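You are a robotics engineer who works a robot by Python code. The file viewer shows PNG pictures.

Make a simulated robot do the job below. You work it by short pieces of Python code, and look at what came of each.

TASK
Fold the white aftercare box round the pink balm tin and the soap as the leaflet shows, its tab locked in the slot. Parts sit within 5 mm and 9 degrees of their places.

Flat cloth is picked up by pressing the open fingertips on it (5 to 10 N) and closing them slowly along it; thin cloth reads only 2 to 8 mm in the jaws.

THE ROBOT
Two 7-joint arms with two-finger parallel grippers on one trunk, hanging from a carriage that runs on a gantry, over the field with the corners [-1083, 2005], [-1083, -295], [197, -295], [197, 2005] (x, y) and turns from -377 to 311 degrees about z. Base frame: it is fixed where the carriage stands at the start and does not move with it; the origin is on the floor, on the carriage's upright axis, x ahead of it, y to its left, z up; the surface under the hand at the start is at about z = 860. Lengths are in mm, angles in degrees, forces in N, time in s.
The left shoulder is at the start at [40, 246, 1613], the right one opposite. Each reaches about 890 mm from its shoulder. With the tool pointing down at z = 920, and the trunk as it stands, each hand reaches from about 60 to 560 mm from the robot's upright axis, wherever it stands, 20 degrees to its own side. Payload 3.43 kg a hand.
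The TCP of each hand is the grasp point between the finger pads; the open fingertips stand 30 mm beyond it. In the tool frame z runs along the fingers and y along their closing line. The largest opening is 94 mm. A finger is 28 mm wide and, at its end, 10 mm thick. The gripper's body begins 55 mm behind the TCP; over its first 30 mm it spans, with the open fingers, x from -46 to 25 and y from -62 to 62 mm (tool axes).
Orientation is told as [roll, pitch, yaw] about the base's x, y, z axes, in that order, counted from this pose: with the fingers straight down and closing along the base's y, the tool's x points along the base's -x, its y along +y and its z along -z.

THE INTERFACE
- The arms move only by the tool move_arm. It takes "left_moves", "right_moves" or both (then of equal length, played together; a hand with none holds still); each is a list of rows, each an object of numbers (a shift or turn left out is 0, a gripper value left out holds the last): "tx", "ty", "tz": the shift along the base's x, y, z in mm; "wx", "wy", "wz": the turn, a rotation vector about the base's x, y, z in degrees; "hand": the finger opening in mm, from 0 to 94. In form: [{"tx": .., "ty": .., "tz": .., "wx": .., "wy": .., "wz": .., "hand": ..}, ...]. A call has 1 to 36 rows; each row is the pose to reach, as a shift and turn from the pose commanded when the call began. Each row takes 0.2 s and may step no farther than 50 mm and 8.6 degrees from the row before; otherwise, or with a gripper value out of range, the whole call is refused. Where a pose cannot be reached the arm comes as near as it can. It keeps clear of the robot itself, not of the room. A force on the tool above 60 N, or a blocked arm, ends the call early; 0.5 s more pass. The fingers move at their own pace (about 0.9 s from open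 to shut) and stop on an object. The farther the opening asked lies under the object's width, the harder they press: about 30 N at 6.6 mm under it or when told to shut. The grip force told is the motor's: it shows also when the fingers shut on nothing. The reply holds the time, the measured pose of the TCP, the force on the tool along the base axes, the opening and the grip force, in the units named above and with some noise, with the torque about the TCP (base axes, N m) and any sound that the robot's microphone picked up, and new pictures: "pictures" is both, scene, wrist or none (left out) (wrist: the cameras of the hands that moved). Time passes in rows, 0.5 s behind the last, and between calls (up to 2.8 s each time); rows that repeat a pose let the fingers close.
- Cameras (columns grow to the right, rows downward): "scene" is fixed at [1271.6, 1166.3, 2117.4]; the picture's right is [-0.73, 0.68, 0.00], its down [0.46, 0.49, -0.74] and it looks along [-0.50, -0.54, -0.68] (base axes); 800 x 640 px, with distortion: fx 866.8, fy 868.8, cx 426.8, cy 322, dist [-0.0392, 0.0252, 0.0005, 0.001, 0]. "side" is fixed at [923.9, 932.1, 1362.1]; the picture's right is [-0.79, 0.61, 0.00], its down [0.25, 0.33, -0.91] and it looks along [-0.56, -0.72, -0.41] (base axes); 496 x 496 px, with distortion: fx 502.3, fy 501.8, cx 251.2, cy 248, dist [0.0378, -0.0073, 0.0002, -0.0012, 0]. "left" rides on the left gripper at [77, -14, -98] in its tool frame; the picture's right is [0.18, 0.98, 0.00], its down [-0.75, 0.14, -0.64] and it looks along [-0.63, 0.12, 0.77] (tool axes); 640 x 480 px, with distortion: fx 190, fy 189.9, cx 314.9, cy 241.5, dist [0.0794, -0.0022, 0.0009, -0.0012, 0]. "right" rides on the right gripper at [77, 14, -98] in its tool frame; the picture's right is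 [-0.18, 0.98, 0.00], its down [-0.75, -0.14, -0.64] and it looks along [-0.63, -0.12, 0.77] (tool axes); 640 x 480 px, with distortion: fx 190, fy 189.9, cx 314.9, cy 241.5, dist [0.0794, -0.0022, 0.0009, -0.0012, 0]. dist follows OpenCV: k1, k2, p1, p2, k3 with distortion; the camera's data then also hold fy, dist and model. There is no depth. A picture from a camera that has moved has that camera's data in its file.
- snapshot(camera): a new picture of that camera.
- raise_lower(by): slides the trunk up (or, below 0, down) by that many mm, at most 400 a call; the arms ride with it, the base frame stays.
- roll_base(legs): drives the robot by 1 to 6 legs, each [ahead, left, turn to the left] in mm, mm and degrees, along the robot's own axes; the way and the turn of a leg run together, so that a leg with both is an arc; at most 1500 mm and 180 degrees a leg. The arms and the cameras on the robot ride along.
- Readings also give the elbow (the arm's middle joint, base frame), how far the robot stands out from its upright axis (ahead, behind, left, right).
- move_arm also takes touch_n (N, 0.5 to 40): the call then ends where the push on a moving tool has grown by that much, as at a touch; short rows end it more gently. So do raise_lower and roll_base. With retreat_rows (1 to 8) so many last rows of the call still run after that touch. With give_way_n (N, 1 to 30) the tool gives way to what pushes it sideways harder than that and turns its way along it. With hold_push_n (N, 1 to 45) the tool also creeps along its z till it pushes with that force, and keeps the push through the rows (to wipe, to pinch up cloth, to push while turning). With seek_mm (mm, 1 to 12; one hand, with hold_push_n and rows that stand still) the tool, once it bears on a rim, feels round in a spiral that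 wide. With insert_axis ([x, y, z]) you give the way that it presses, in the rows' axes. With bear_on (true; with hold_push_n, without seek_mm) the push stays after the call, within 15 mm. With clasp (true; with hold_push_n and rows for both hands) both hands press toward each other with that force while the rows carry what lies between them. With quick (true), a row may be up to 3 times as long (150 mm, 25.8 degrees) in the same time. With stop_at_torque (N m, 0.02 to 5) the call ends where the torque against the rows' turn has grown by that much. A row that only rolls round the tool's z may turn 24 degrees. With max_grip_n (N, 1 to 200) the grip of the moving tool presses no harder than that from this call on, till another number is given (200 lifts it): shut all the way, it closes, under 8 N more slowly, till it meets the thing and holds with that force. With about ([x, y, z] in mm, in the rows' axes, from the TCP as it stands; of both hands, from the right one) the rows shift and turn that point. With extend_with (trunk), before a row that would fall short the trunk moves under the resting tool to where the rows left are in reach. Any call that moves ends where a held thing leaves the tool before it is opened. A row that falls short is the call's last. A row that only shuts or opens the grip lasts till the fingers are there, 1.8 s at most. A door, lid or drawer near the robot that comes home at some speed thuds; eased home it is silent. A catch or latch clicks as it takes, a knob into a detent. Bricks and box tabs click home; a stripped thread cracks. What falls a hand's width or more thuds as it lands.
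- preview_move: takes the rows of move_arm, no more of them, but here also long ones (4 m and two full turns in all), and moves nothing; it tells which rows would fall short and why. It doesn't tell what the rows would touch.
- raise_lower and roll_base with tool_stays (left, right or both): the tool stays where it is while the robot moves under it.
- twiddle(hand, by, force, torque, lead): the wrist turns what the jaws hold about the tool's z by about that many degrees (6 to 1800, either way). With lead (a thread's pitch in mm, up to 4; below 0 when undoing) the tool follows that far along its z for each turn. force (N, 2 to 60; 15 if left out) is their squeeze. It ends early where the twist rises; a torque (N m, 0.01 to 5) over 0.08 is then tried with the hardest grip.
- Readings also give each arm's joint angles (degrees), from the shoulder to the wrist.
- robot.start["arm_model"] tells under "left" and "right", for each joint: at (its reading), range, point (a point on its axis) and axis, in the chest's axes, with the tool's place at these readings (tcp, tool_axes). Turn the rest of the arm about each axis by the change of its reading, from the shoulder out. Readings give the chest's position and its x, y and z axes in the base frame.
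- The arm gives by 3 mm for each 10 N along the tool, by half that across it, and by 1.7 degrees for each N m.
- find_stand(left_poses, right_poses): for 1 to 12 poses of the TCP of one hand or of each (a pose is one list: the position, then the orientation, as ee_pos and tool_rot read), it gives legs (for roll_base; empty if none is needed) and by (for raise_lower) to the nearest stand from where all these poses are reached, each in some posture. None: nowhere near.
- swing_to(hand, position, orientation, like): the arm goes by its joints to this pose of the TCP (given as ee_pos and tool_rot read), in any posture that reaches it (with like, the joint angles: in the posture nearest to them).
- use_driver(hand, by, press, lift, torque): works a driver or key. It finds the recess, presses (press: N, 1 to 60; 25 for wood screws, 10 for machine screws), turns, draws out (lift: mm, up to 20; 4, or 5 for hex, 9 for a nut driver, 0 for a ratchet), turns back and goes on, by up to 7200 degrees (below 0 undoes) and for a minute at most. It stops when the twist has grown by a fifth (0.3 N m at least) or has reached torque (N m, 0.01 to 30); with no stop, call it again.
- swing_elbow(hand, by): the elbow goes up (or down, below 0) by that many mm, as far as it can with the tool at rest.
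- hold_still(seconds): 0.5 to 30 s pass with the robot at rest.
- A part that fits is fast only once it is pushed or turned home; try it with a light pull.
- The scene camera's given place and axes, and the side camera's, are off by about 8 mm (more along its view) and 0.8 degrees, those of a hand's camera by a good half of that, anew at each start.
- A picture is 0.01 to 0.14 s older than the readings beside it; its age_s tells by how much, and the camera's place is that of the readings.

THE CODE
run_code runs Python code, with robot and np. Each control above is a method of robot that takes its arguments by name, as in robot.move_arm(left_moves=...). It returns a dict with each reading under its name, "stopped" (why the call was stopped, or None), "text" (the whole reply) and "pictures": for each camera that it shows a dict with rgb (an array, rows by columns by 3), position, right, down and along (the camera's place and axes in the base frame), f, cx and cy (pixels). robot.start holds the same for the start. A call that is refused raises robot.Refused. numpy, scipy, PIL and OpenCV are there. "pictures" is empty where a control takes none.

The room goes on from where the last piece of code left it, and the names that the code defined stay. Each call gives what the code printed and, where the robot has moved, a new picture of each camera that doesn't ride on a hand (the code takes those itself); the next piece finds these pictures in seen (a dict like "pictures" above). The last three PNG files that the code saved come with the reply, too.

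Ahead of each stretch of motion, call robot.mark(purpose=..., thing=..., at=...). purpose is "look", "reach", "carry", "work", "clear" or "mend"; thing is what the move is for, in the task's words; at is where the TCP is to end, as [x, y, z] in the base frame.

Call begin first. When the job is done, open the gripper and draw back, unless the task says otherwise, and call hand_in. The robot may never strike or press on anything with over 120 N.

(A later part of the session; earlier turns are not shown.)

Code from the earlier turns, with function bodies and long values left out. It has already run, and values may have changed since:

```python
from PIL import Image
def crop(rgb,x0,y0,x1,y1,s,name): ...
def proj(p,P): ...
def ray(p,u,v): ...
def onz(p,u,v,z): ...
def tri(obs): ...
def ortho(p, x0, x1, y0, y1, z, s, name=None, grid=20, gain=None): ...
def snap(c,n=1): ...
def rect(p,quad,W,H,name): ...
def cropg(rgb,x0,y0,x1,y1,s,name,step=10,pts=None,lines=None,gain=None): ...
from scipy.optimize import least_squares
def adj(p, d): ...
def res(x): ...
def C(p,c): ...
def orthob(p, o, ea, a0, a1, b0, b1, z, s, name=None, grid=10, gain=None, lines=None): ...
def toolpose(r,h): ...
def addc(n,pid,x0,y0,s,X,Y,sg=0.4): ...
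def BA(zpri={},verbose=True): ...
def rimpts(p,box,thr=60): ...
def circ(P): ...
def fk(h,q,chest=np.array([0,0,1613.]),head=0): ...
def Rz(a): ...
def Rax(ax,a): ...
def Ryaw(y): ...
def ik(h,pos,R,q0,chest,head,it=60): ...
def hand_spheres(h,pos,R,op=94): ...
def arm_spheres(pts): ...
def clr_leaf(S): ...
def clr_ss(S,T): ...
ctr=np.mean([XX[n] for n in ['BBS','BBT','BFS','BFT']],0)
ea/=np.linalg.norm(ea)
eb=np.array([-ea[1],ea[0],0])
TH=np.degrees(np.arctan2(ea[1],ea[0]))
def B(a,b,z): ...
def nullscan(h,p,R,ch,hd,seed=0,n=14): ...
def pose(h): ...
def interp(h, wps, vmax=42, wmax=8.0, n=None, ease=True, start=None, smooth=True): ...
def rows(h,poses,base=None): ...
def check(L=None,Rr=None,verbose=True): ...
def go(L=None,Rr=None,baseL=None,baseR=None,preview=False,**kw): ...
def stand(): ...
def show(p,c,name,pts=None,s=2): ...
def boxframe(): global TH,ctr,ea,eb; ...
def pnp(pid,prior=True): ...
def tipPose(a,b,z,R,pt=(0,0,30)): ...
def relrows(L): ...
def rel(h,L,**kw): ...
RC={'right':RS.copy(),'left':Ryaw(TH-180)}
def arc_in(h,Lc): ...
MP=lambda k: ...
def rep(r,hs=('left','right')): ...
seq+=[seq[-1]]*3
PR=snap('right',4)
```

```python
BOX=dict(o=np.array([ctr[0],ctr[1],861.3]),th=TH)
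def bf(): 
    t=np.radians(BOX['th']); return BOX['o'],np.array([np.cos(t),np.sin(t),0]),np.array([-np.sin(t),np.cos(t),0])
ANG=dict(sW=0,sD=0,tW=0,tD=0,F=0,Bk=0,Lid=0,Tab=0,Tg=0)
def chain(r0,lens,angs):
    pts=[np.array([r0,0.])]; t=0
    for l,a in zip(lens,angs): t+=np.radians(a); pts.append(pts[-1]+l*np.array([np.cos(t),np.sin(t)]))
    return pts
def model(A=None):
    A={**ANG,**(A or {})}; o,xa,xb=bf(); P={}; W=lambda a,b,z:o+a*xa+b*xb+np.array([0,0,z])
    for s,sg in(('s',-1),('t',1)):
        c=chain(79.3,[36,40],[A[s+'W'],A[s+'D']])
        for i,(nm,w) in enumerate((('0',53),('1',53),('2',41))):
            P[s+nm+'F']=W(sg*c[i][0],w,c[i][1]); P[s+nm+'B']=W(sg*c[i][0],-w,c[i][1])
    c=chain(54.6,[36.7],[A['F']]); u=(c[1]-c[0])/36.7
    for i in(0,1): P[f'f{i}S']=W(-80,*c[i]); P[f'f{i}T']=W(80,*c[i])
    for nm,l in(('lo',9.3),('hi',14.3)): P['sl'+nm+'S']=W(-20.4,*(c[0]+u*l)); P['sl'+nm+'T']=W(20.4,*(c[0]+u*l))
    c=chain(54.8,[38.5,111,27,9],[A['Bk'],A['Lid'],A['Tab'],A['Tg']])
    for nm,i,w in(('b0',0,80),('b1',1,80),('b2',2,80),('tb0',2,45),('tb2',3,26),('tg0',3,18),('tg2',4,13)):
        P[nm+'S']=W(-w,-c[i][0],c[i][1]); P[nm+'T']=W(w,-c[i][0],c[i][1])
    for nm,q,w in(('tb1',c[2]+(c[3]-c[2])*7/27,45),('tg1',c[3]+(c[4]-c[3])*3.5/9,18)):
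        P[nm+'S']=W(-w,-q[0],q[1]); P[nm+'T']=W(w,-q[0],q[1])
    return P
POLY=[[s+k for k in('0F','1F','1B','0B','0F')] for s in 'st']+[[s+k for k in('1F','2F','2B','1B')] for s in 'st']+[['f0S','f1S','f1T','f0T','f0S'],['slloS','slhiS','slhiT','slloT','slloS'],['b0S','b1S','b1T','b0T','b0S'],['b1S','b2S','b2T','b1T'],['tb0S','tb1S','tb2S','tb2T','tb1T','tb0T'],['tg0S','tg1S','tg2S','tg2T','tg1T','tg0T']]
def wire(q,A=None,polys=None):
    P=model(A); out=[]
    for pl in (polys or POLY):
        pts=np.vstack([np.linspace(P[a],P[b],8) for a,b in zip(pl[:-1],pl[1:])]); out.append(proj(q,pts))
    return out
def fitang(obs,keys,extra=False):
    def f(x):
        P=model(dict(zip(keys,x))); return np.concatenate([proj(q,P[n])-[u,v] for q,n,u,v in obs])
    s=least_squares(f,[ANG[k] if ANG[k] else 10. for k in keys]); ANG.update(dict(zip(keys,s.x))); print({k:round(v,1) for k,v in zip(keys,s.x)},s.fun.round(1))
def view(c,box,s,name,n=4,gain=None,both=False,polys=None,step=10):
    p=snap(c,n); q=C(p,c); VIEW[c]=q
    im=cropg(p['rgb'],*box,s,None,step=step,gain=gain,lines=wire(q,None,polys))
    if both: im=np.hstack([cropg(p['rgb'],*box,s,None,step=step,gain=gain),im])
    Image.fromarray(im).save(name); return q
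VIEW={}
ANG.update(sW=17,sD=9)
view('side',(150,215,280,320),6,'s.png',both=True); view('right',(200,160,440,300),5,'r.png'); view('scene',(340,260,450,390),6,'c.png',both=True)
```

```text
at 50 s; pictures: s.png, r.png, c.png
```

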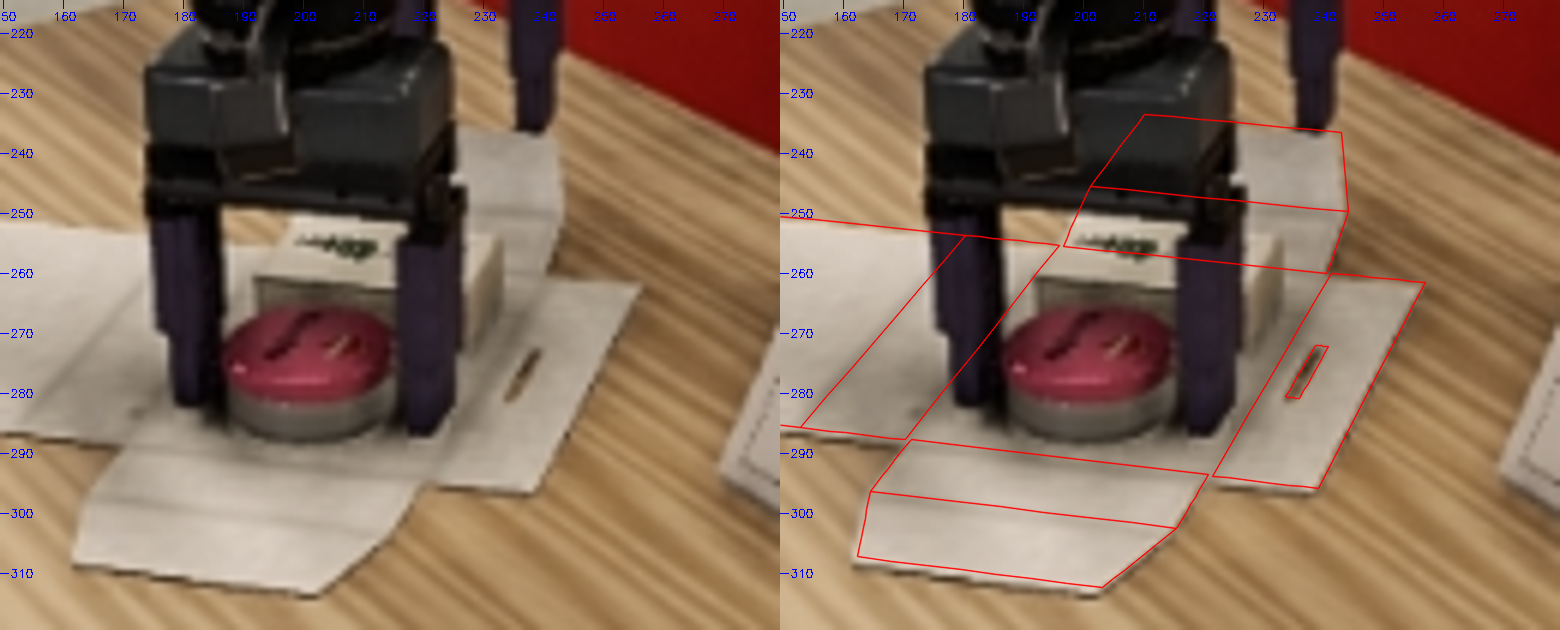

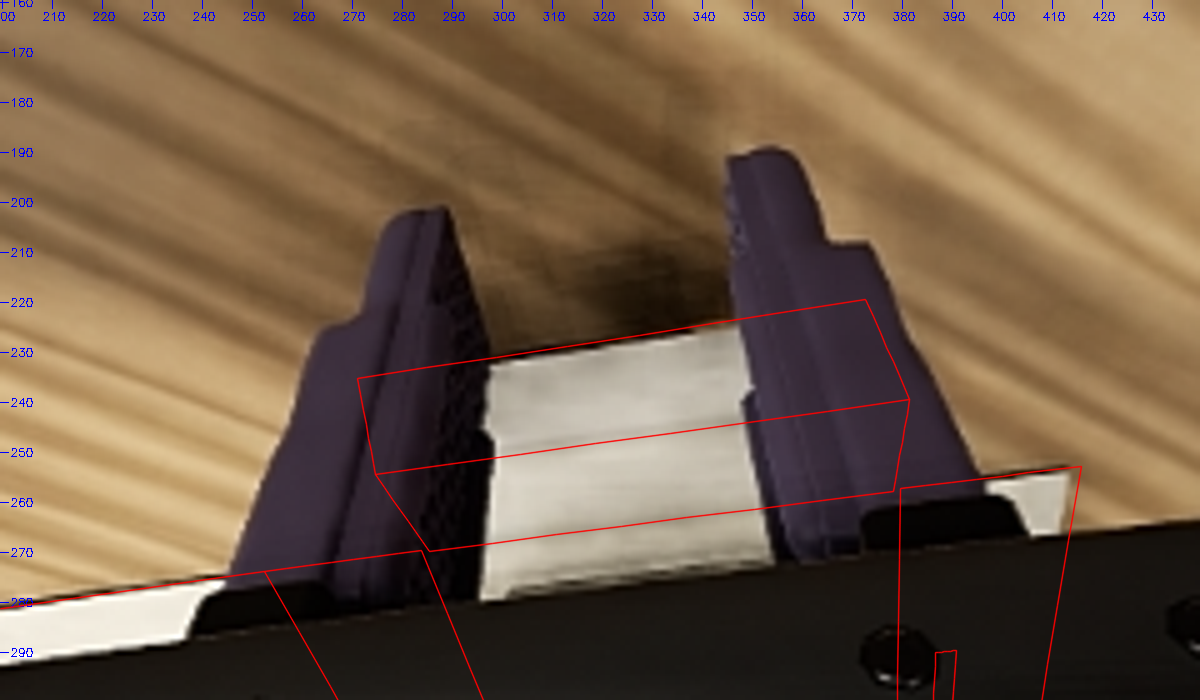

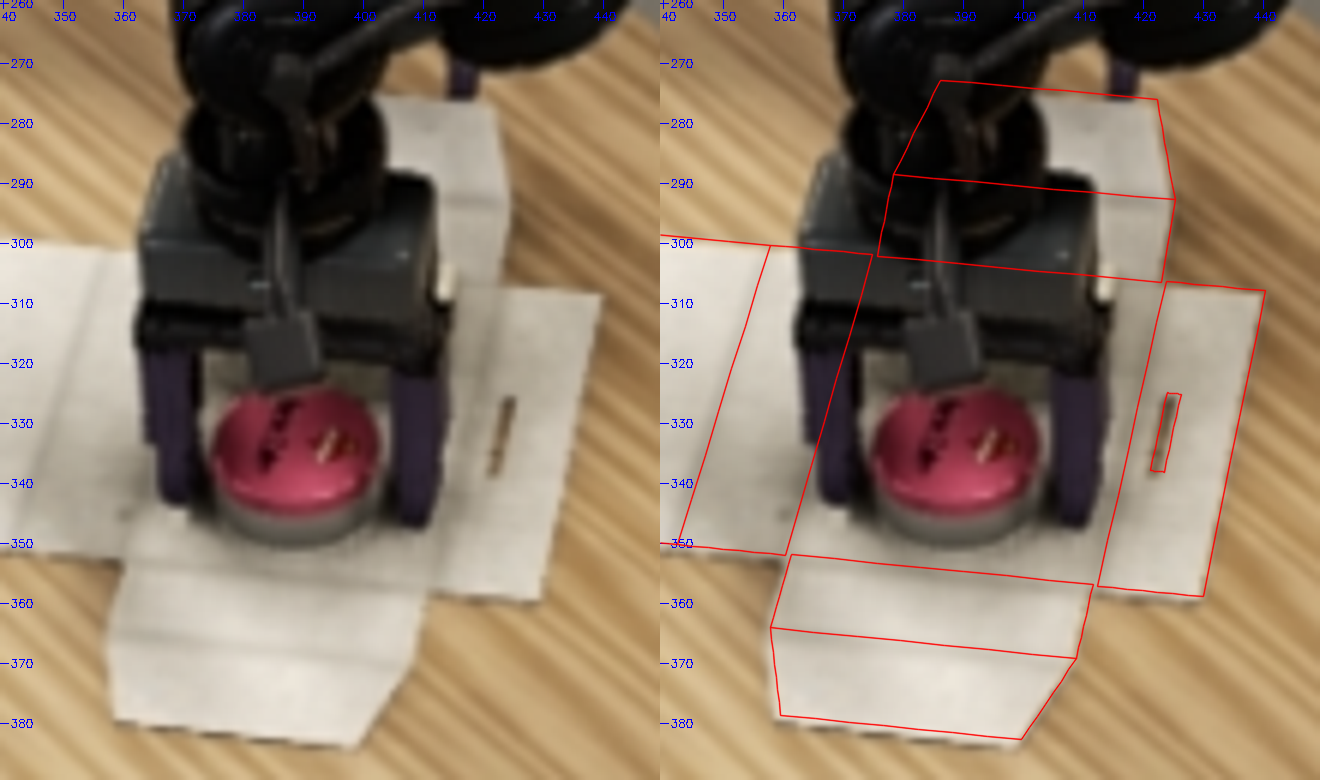

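```python
def pol(r,a): return r*np.array([np.cos(np.radians(a)),np.sin(np.radians(a))])
def wall_path(E0,psi0,tau0,end=100):
    # (rho,z) of the fingers' leading bottom edge, and ramp tilt
    P=[]
    for psi in (30,38,46,53,60):
        f=(psi-psi0)/(60-psi0); tau=tau0+(15-tau0)*f
        T=pol(71.9-0.4*f,psi); P.append((T-pol(2.3,90-tau),tau))
    def Ew(th):
        if th<=75: return pol(36,th)+pol(1.3,th-90)+[0,1.3]-pol(6,75)
        return pol(30,th)+pol(1.3,th-90)+[0,1.3]
    E1=P[-1][0]; E2=Ew(47)
    P+=[(E1+(E2-E1)*f,15) for f in (0.3,0.65,1.0)]
    P+=[(Ew(th),15) for th in np.linspace(58,end,5)]
    return P
E0=np.array([66.8,25.7]); P=wall_path(E0,22,-1.0)
seq=[(-(E[0]-E0[0]),0,E[1]-E0[1],-(tau+1.0)*eb) for E,tau in P]
print(np.round([[E[0],E[1],t] for E,t in P],1))
seq+=[seq[-1]]*3
p,R=pose('right'); Rend=Rax(eb,-16)@RC['right']; pe=tipPose(-79.3-P[-1][0][0],0,P[-1][0][1],Rend,(-14,0,30))
check(None,[(pe,Rend)])
r=rel('right',seq,about=[float(x) for x in RC['right']@np.array([-14,0,30])])
RC['right']=Rend
ANG.update(sW=100,sD=25)
view('side',(150,190,280,320),6,'s.png',both=True); view('right',(200,160,440,300),5,'r.png'); view('scene',(340,240,450,390),6,'c.png',both=True)
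```

```text
[[62.1 33.6  2.4]
 [56.3 41.9  5.7]
 [49.4 49.3  9.1]
 [42.6 54.9 12.1]
 [35.2 59.7 15. ]
 [31.8 48.1 15. ]
 [27.9 34.5 15. ]
 [23.9 20.9 15. ]
 [18.6 25.3 15. ]
 [12.9 28.5 15. ]
 [ 7.  30.5 15. ]
 [ 1.6 31.3 15. ]
 [-3.9 31.1 15. ]]
rows 1 clear leafL/leafR/arms [ 32. 168.  49.] ikerr 0.0 margin 30 q {'left': [3.0, 7.0, -44.0, 76.0, -23.0, -72.0, -106.0], 'right': [8.0, 20.0, -91.0, 94.0, 21.0, -70.0, 63.0]}
t 53.8 stopped: None
 left: pos[442.8 138.5 890.7] rot[-0.1, 0.1, -141.4] tip_abz[39.3 -1.1  0.7] Fm_abz[-1.01  3.05 20.73] T[0.01, 0.16, -0.09] open 74.5 grip 0.1 q[3, 7, -44, 76, -23, -72, -106]
 right: pos[335.7  56.7 916.4] rot[0.2, -14.8, 38.8] tip_abz[-87.8   2.5  27.4] Fm_abz[-1.1  -0.22  0.08] T[-0.01, 0.02, -0.01] open 40.1 grip 0.0 q[9, 21, -92, 94, 18, -70, 67]
at 54 s; pictures: scene, side, s.png, r.png, c.png
```

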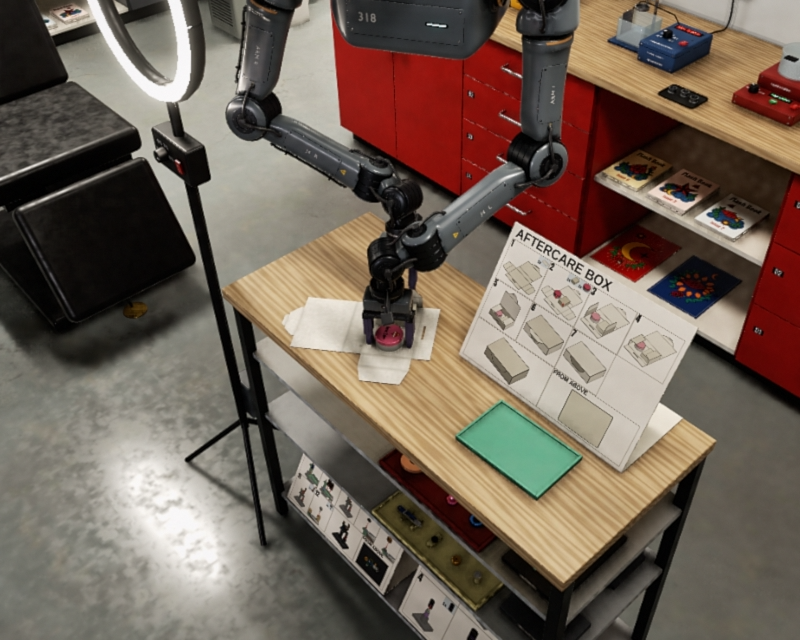

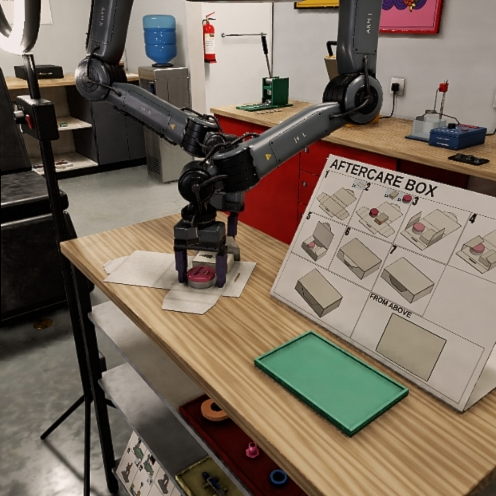

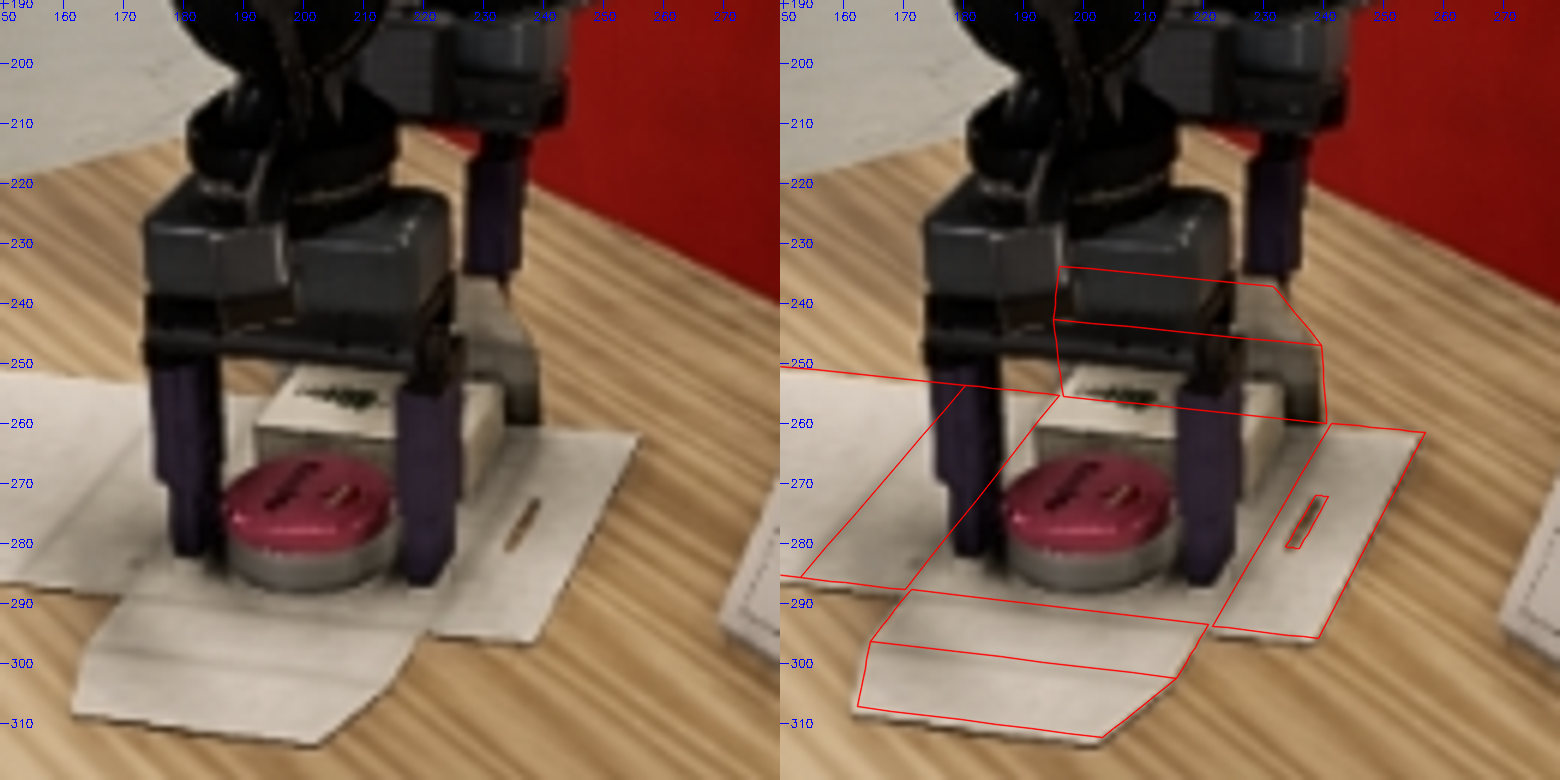

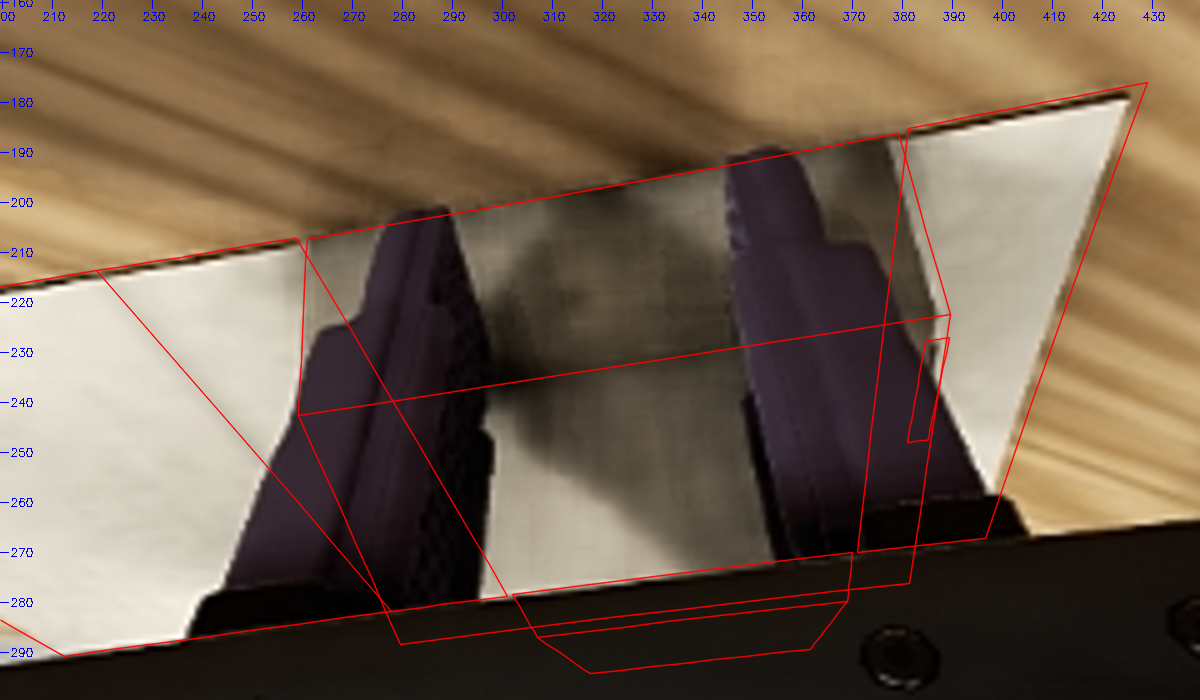

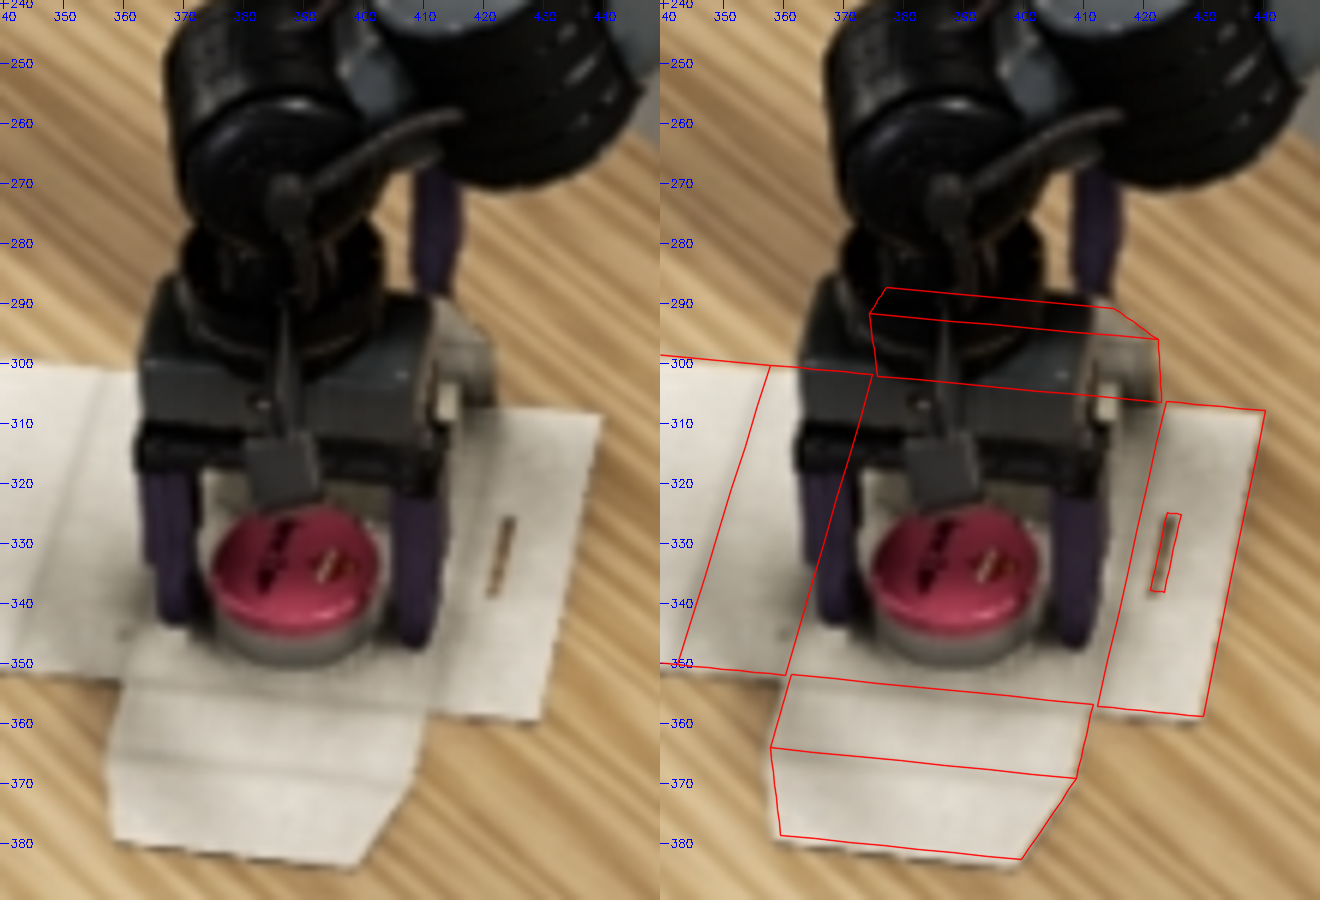

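```python
robot.mark(purpose='clear',thing='soap-side wall of the box',at=[float(x) for x in B(-112,0,62)])
r=rel('right',[(-5,0,1),(-12,0,3),(-18,0,6)])
BOX['o']=BOX['o']+1.5*ea-1.3*eb
ANG.update(sW=88,sD=20)
view('side',(150,190,280,320),6,'s.png',both=True); view('right',(200,160,440,300),5,'r.png',gain=(0,200)); view('scene',(340,240,450,390),6,'c.png',both=True)
```

```text
t 54.8 stopped: None
 left: pos[442.8 138.5 890.7] rot[-0.1, 0.1, -141.4] tip_abz[39.3 -1.1  0.7] F_abz[-0.85  3.25 20.2 ] T[-0.01, 0.12, -0.06] open 74.5 grip 0.1 q[3, 7, -44, 76, -23, -72, -106]
 right: pos[323.5  44.  923.2] rot[0.2, -14.9, 38.8] tip_abz[-105.2    0.2   34.2] F_abz[-0.61  0.36 -0.3 ] T[-0.02, 0.03, 0.03] open 40.1 grip 0.1 q[10, 22, -96, 96, 22, -72, 67]
at 55 s; pictures: scene, side, s.png, r.png, c.png
```

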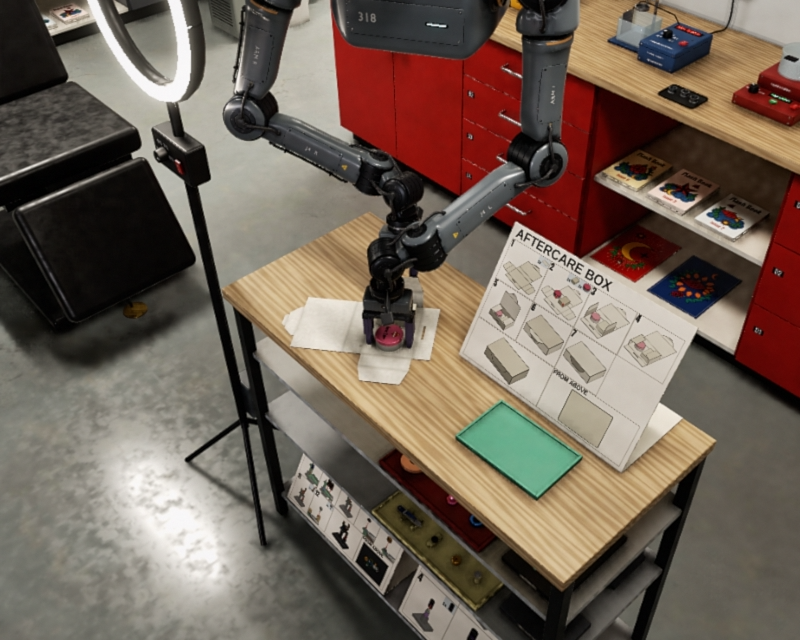

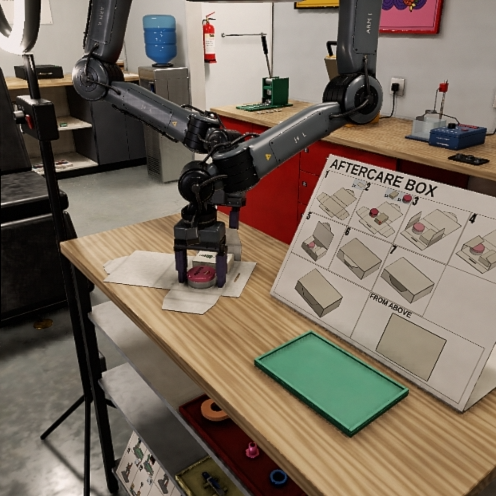

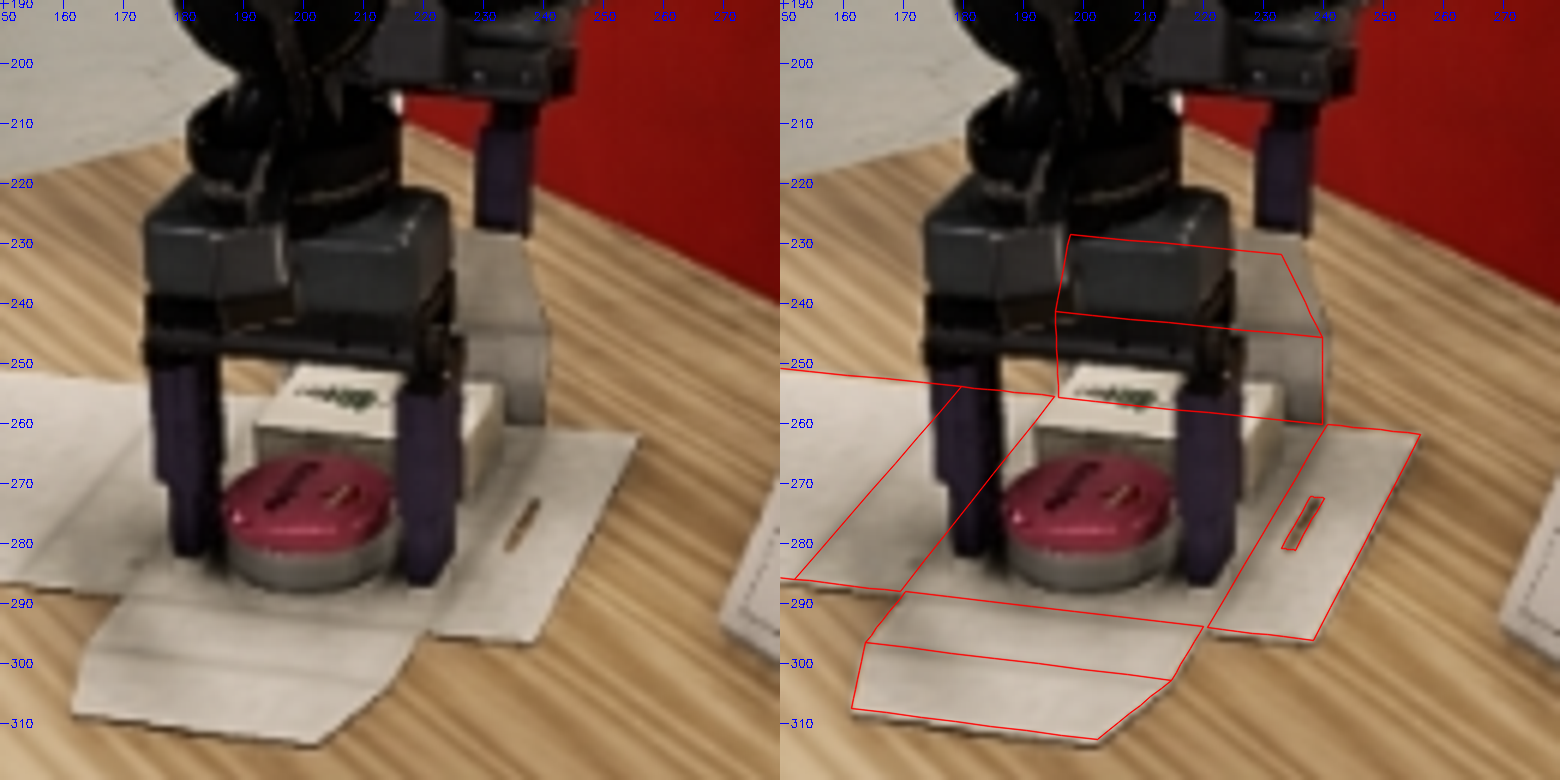

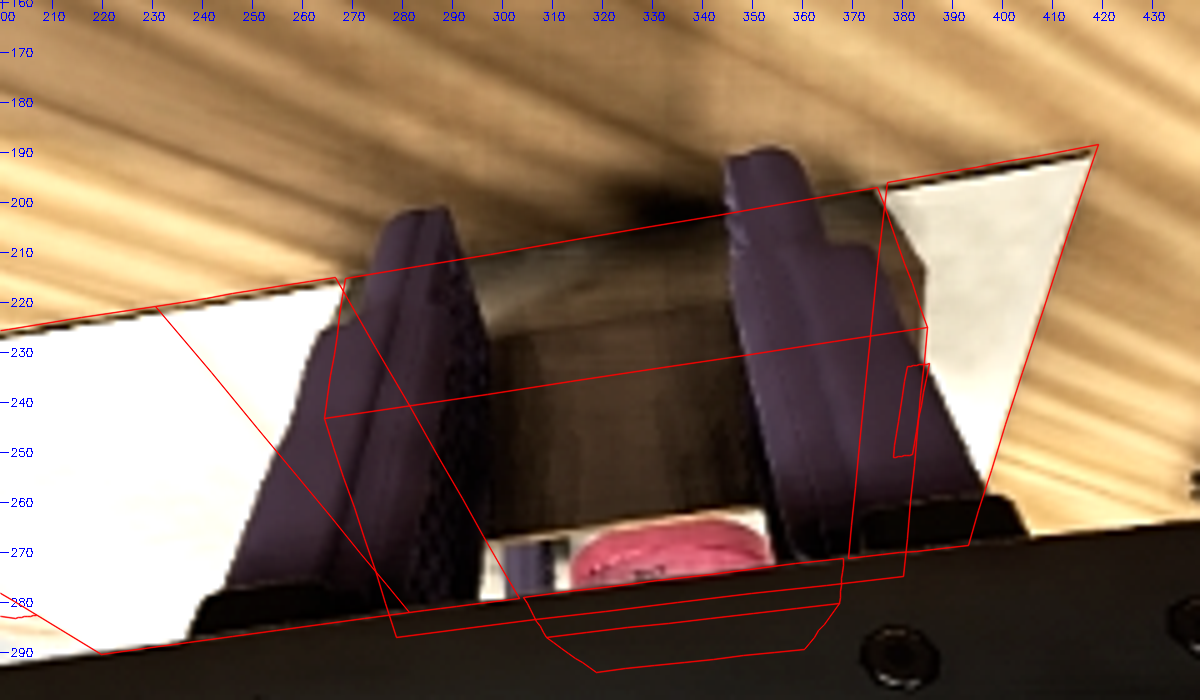

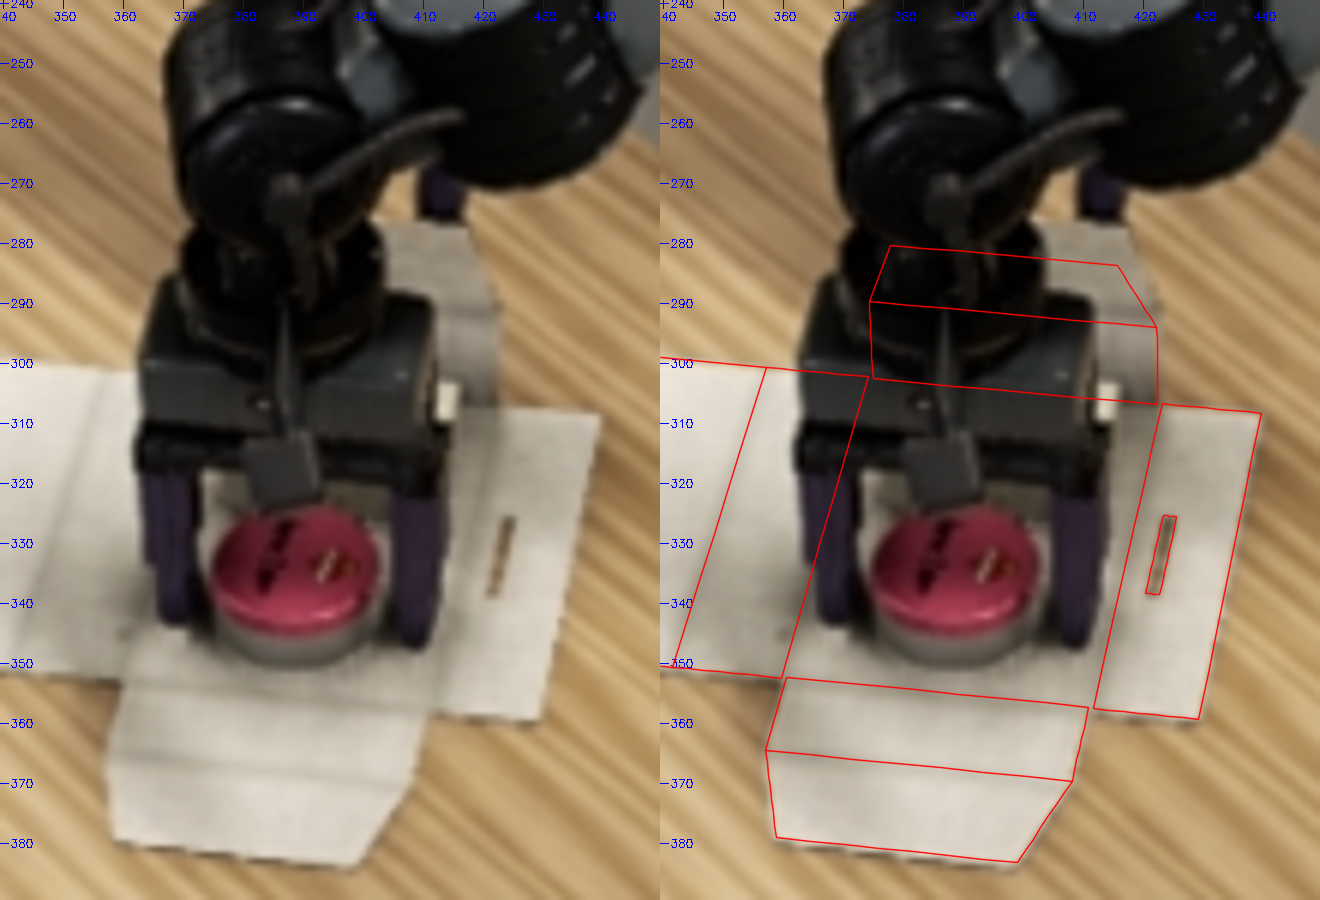

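```python
qs,qc,qr=VIEW['side'],VIEW['scene'],VIEW['right']
fitang([(qs,'s1F',240.6,244.5),(qs,'s2F',236,229),(qc,'s1F',422.8,291),(qc,'s2F',417.5,277.3),(qr,'s1F',384.5,213.5)],['sW','sD'])
view('right',(200,160,440,300),5,'r.png',gain=(0,200)); view('left',(200,200,440,320),5,'l.png')
p,R=pose('right'); E=p+R@np.array([-14,0,30])-BOX['o']; print(E@ea,E[2]); P=model(); print((P['s1F']-BOX['o'])@ea,(P['s1F']-BOX['o'])[2])
```

```text
{'sW': np.float64(69.3), 'sD': np.float64(24.1)} [ 0.5  0.1 -0.5 -0.6  0.2  0.4 -0.3  0.1  1.4 -0. ]
-93.20392878055712 36.50875334933926
-92.02265794633003 33.6769056592301
at 55 s; pictures: r.png, l.png
```

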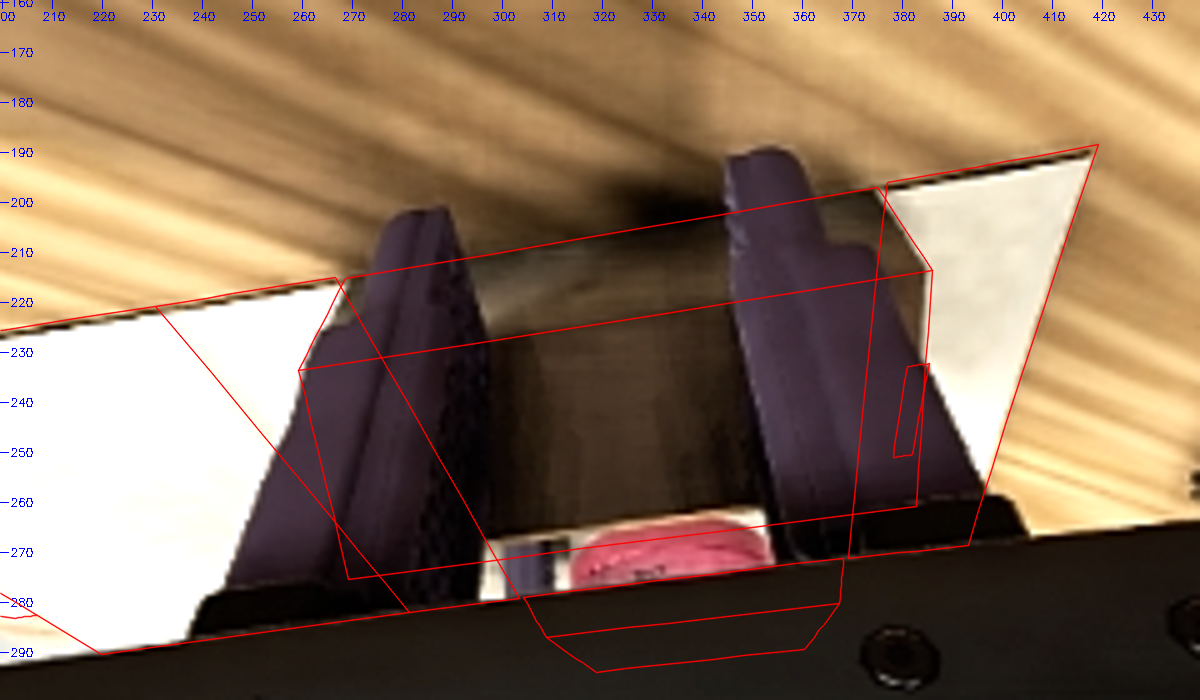

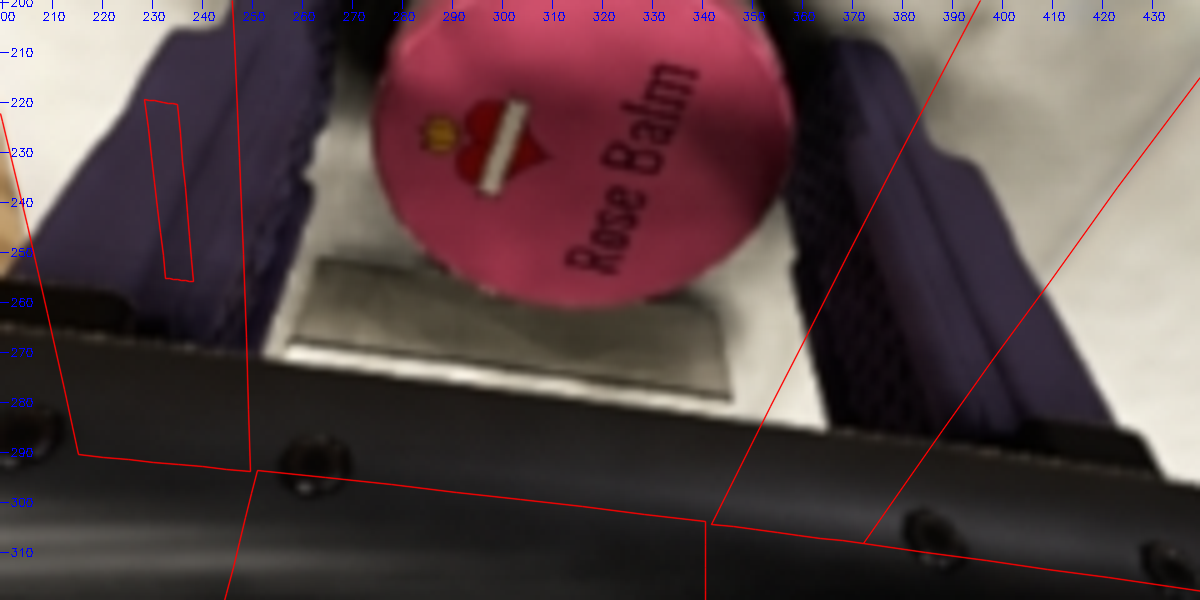

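```python
r=rel('right',[(-6,0,-1),(-13,0,-3),(-16,0,-4)])
ANG.update(sW=60,sD=20)
view('side',(190,200,280,290),8,'s.png',both=True); view('right',(200,160,440,300),5,'r.png',gain=(0,200),both=False); view('scene',(370,250,450,330),8,'c.png',both=True)
```

```text
t 56.5 stopped: None
 left: pos[442.8 138.4 890.7] rot[-0.1, 0.1, -141.4] tip_abz[39.2 -1.2  0.7] F_abz[-0.94  4.1  20.4 ] T[0.0, 0.11, -0.03] open 74.5 grip 0.1 q[3, 7, -44, 76, -23, -72, -106]
 right: pos[311.8  33.8 919.3] rot[0.2, -14.8, 38.8] tip_abz[-120.8   -0.4   30.3] F_abz[ 0.04 -1.06 -0.6 ] T[0.01, -0.02, 0.02] open 40.1 grip 0.2 q[11, 22, -100, 96, 24, -71, 68]
at 57 s; pictures: scene, side, s.png, r.png, c.png
```

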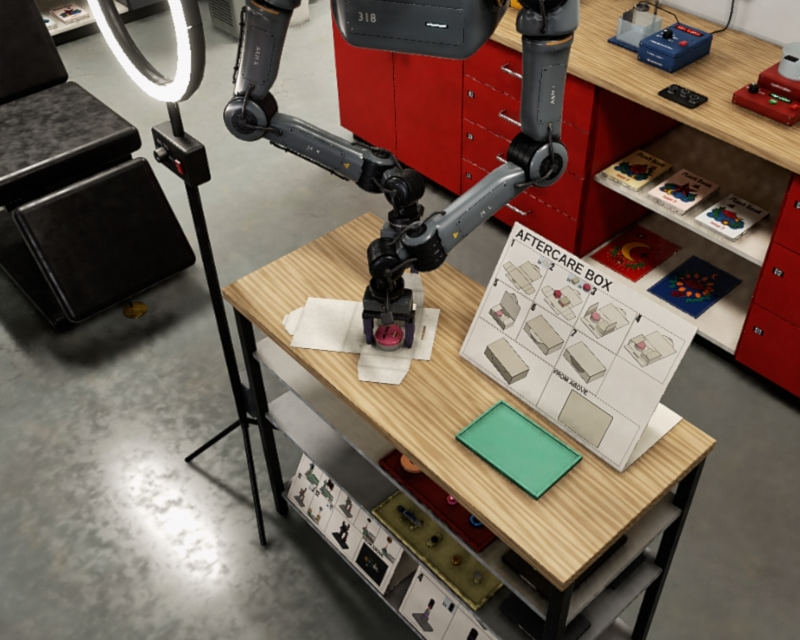

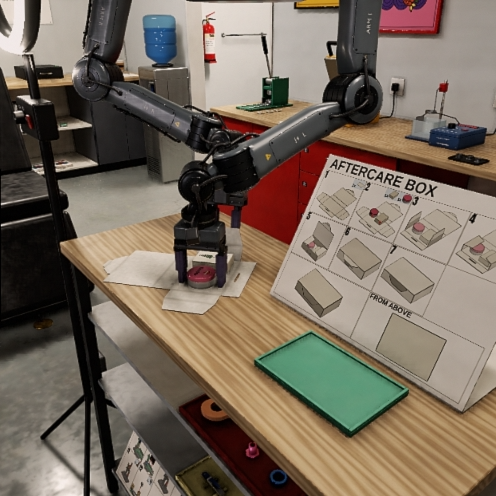

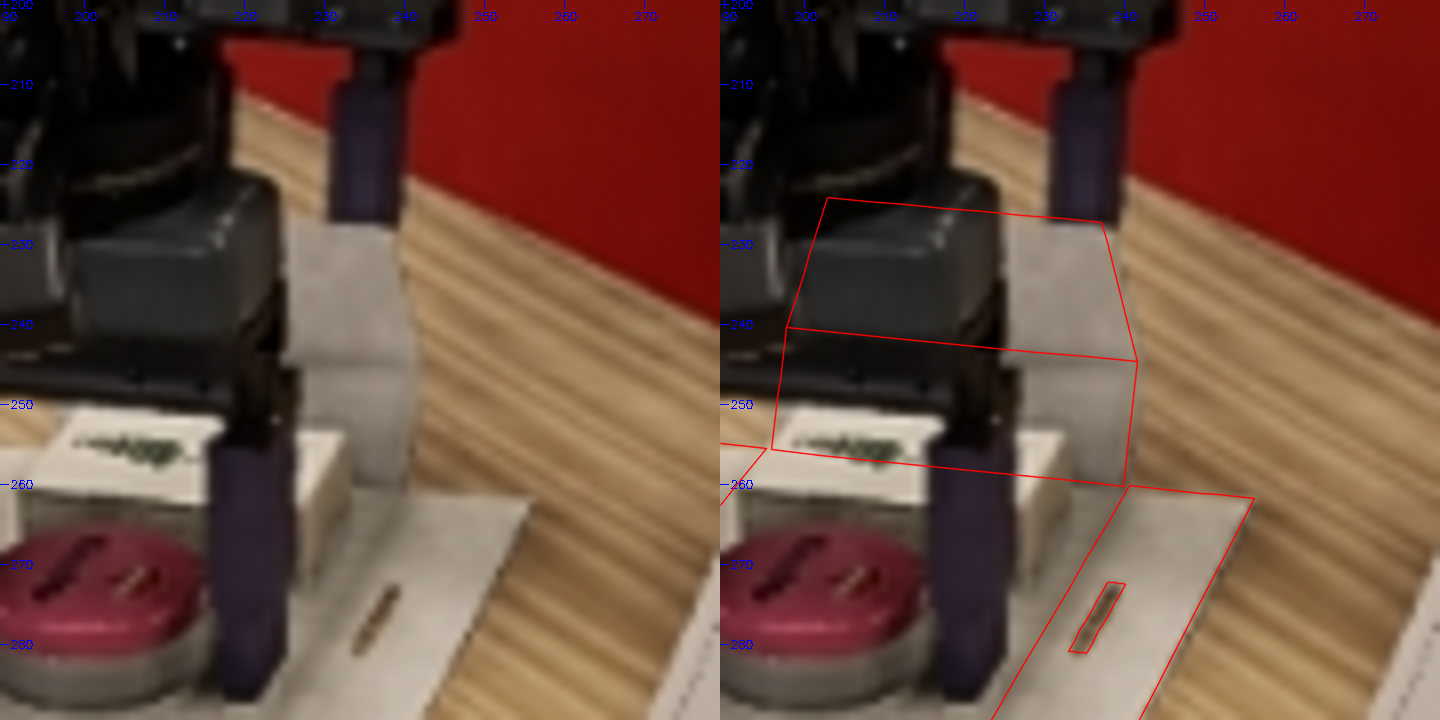

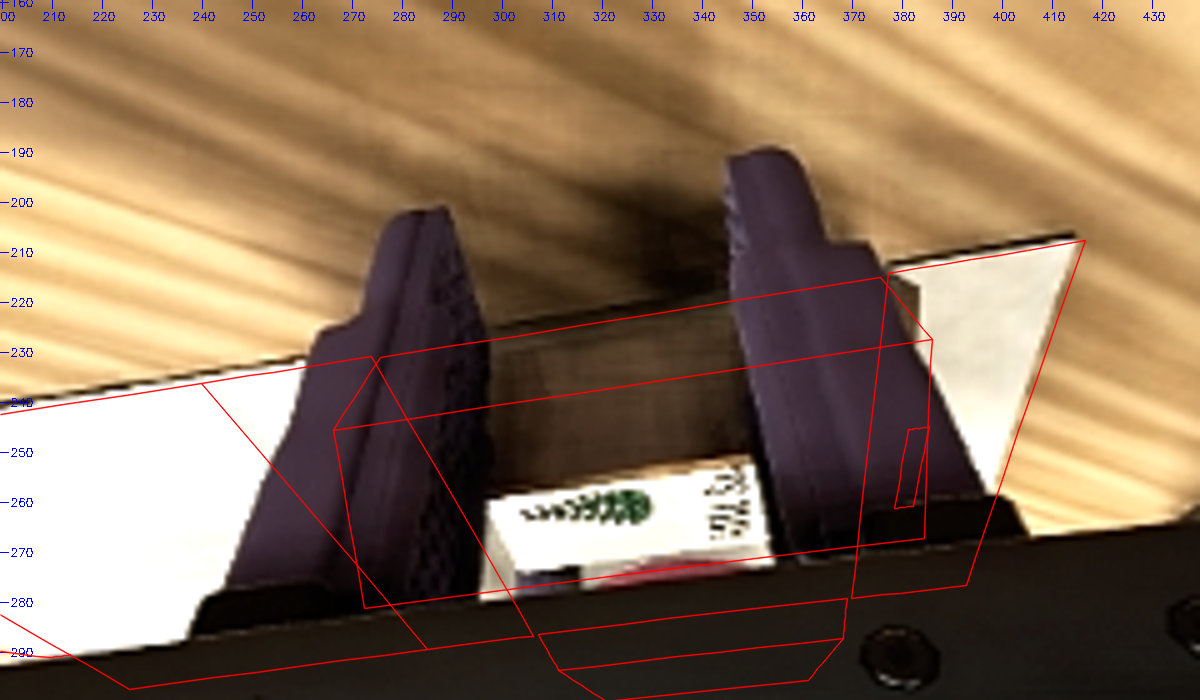

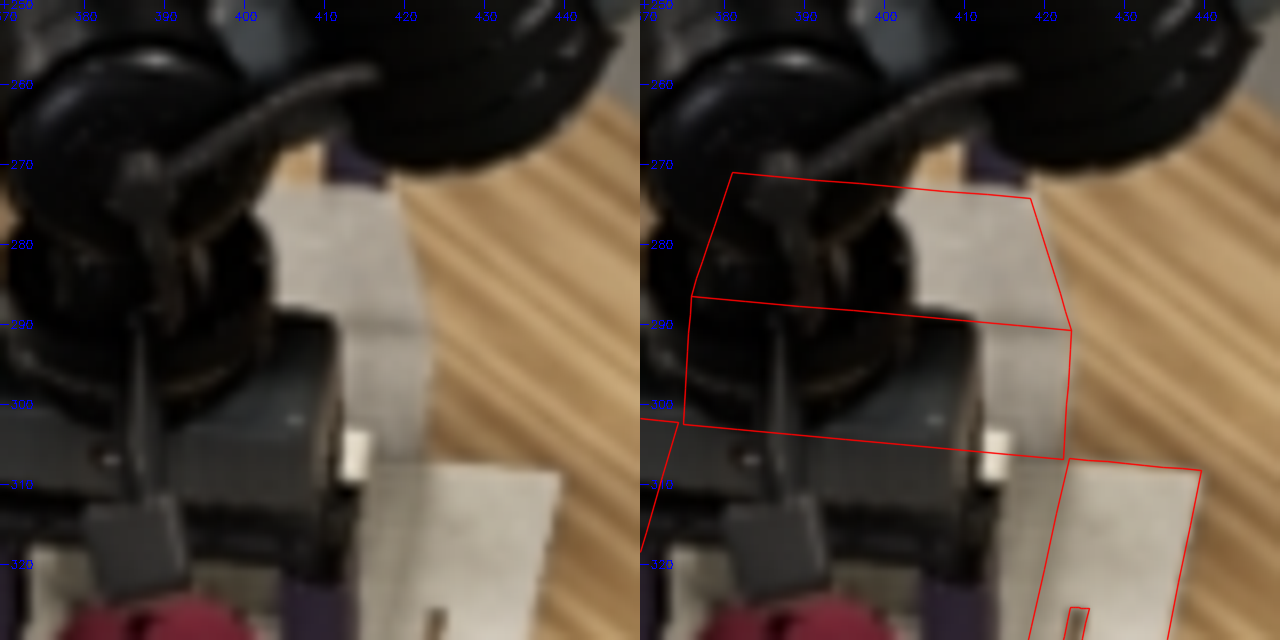

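```python
qs,qc,qr=VIEW['side'],VIEW['scene'],VIEW['right']
def onedge(q,n1,n2,u,v,P):
    L=proj(q,np.linspace(P[n1],P[n2],40)); i=np.argmin(np.linalg.norm(L-[u,v],axis=1)); i=min(max(i,1),38); t=L[i+1]-L[i-1]; t/=np.linalg.norm(t)
    return np.cross(t,np.array([u,v])-L[i])
fitang([(qs,'s1F',241.5,245),(qs,'s2F',238.6,228),(qc,'s1F',423.5,290.5),(qc,'s2F',419,273),(qr,'s1F',385.5,218.5)],['sW','sD'])
view('right',(200,160,440,300),5,'r.png',gain=(0,200))
p,R=pose('right'); E=p+R@np.array([-14,0,30])-BOX['o']; print(E@ea,E[2]); P=model()
for k in ('s1F','s2F'): print((P[k]-BOX['o'])@ea,(P[k]-BOX['o'])[2])
```

```text
{'sW': np.float64(48.0), 'sD': np.float64(23.9)} [ 0.9  0.4 -0.1 -0.3  0.3  0.   0.1  0.  -0.2  0.1]
-108.75858903483939 32.57171565953547
-103.388406709458 26.753479440994965
-115.82563036274249 64.77078428758
at 57 s; pictures: r.png
```

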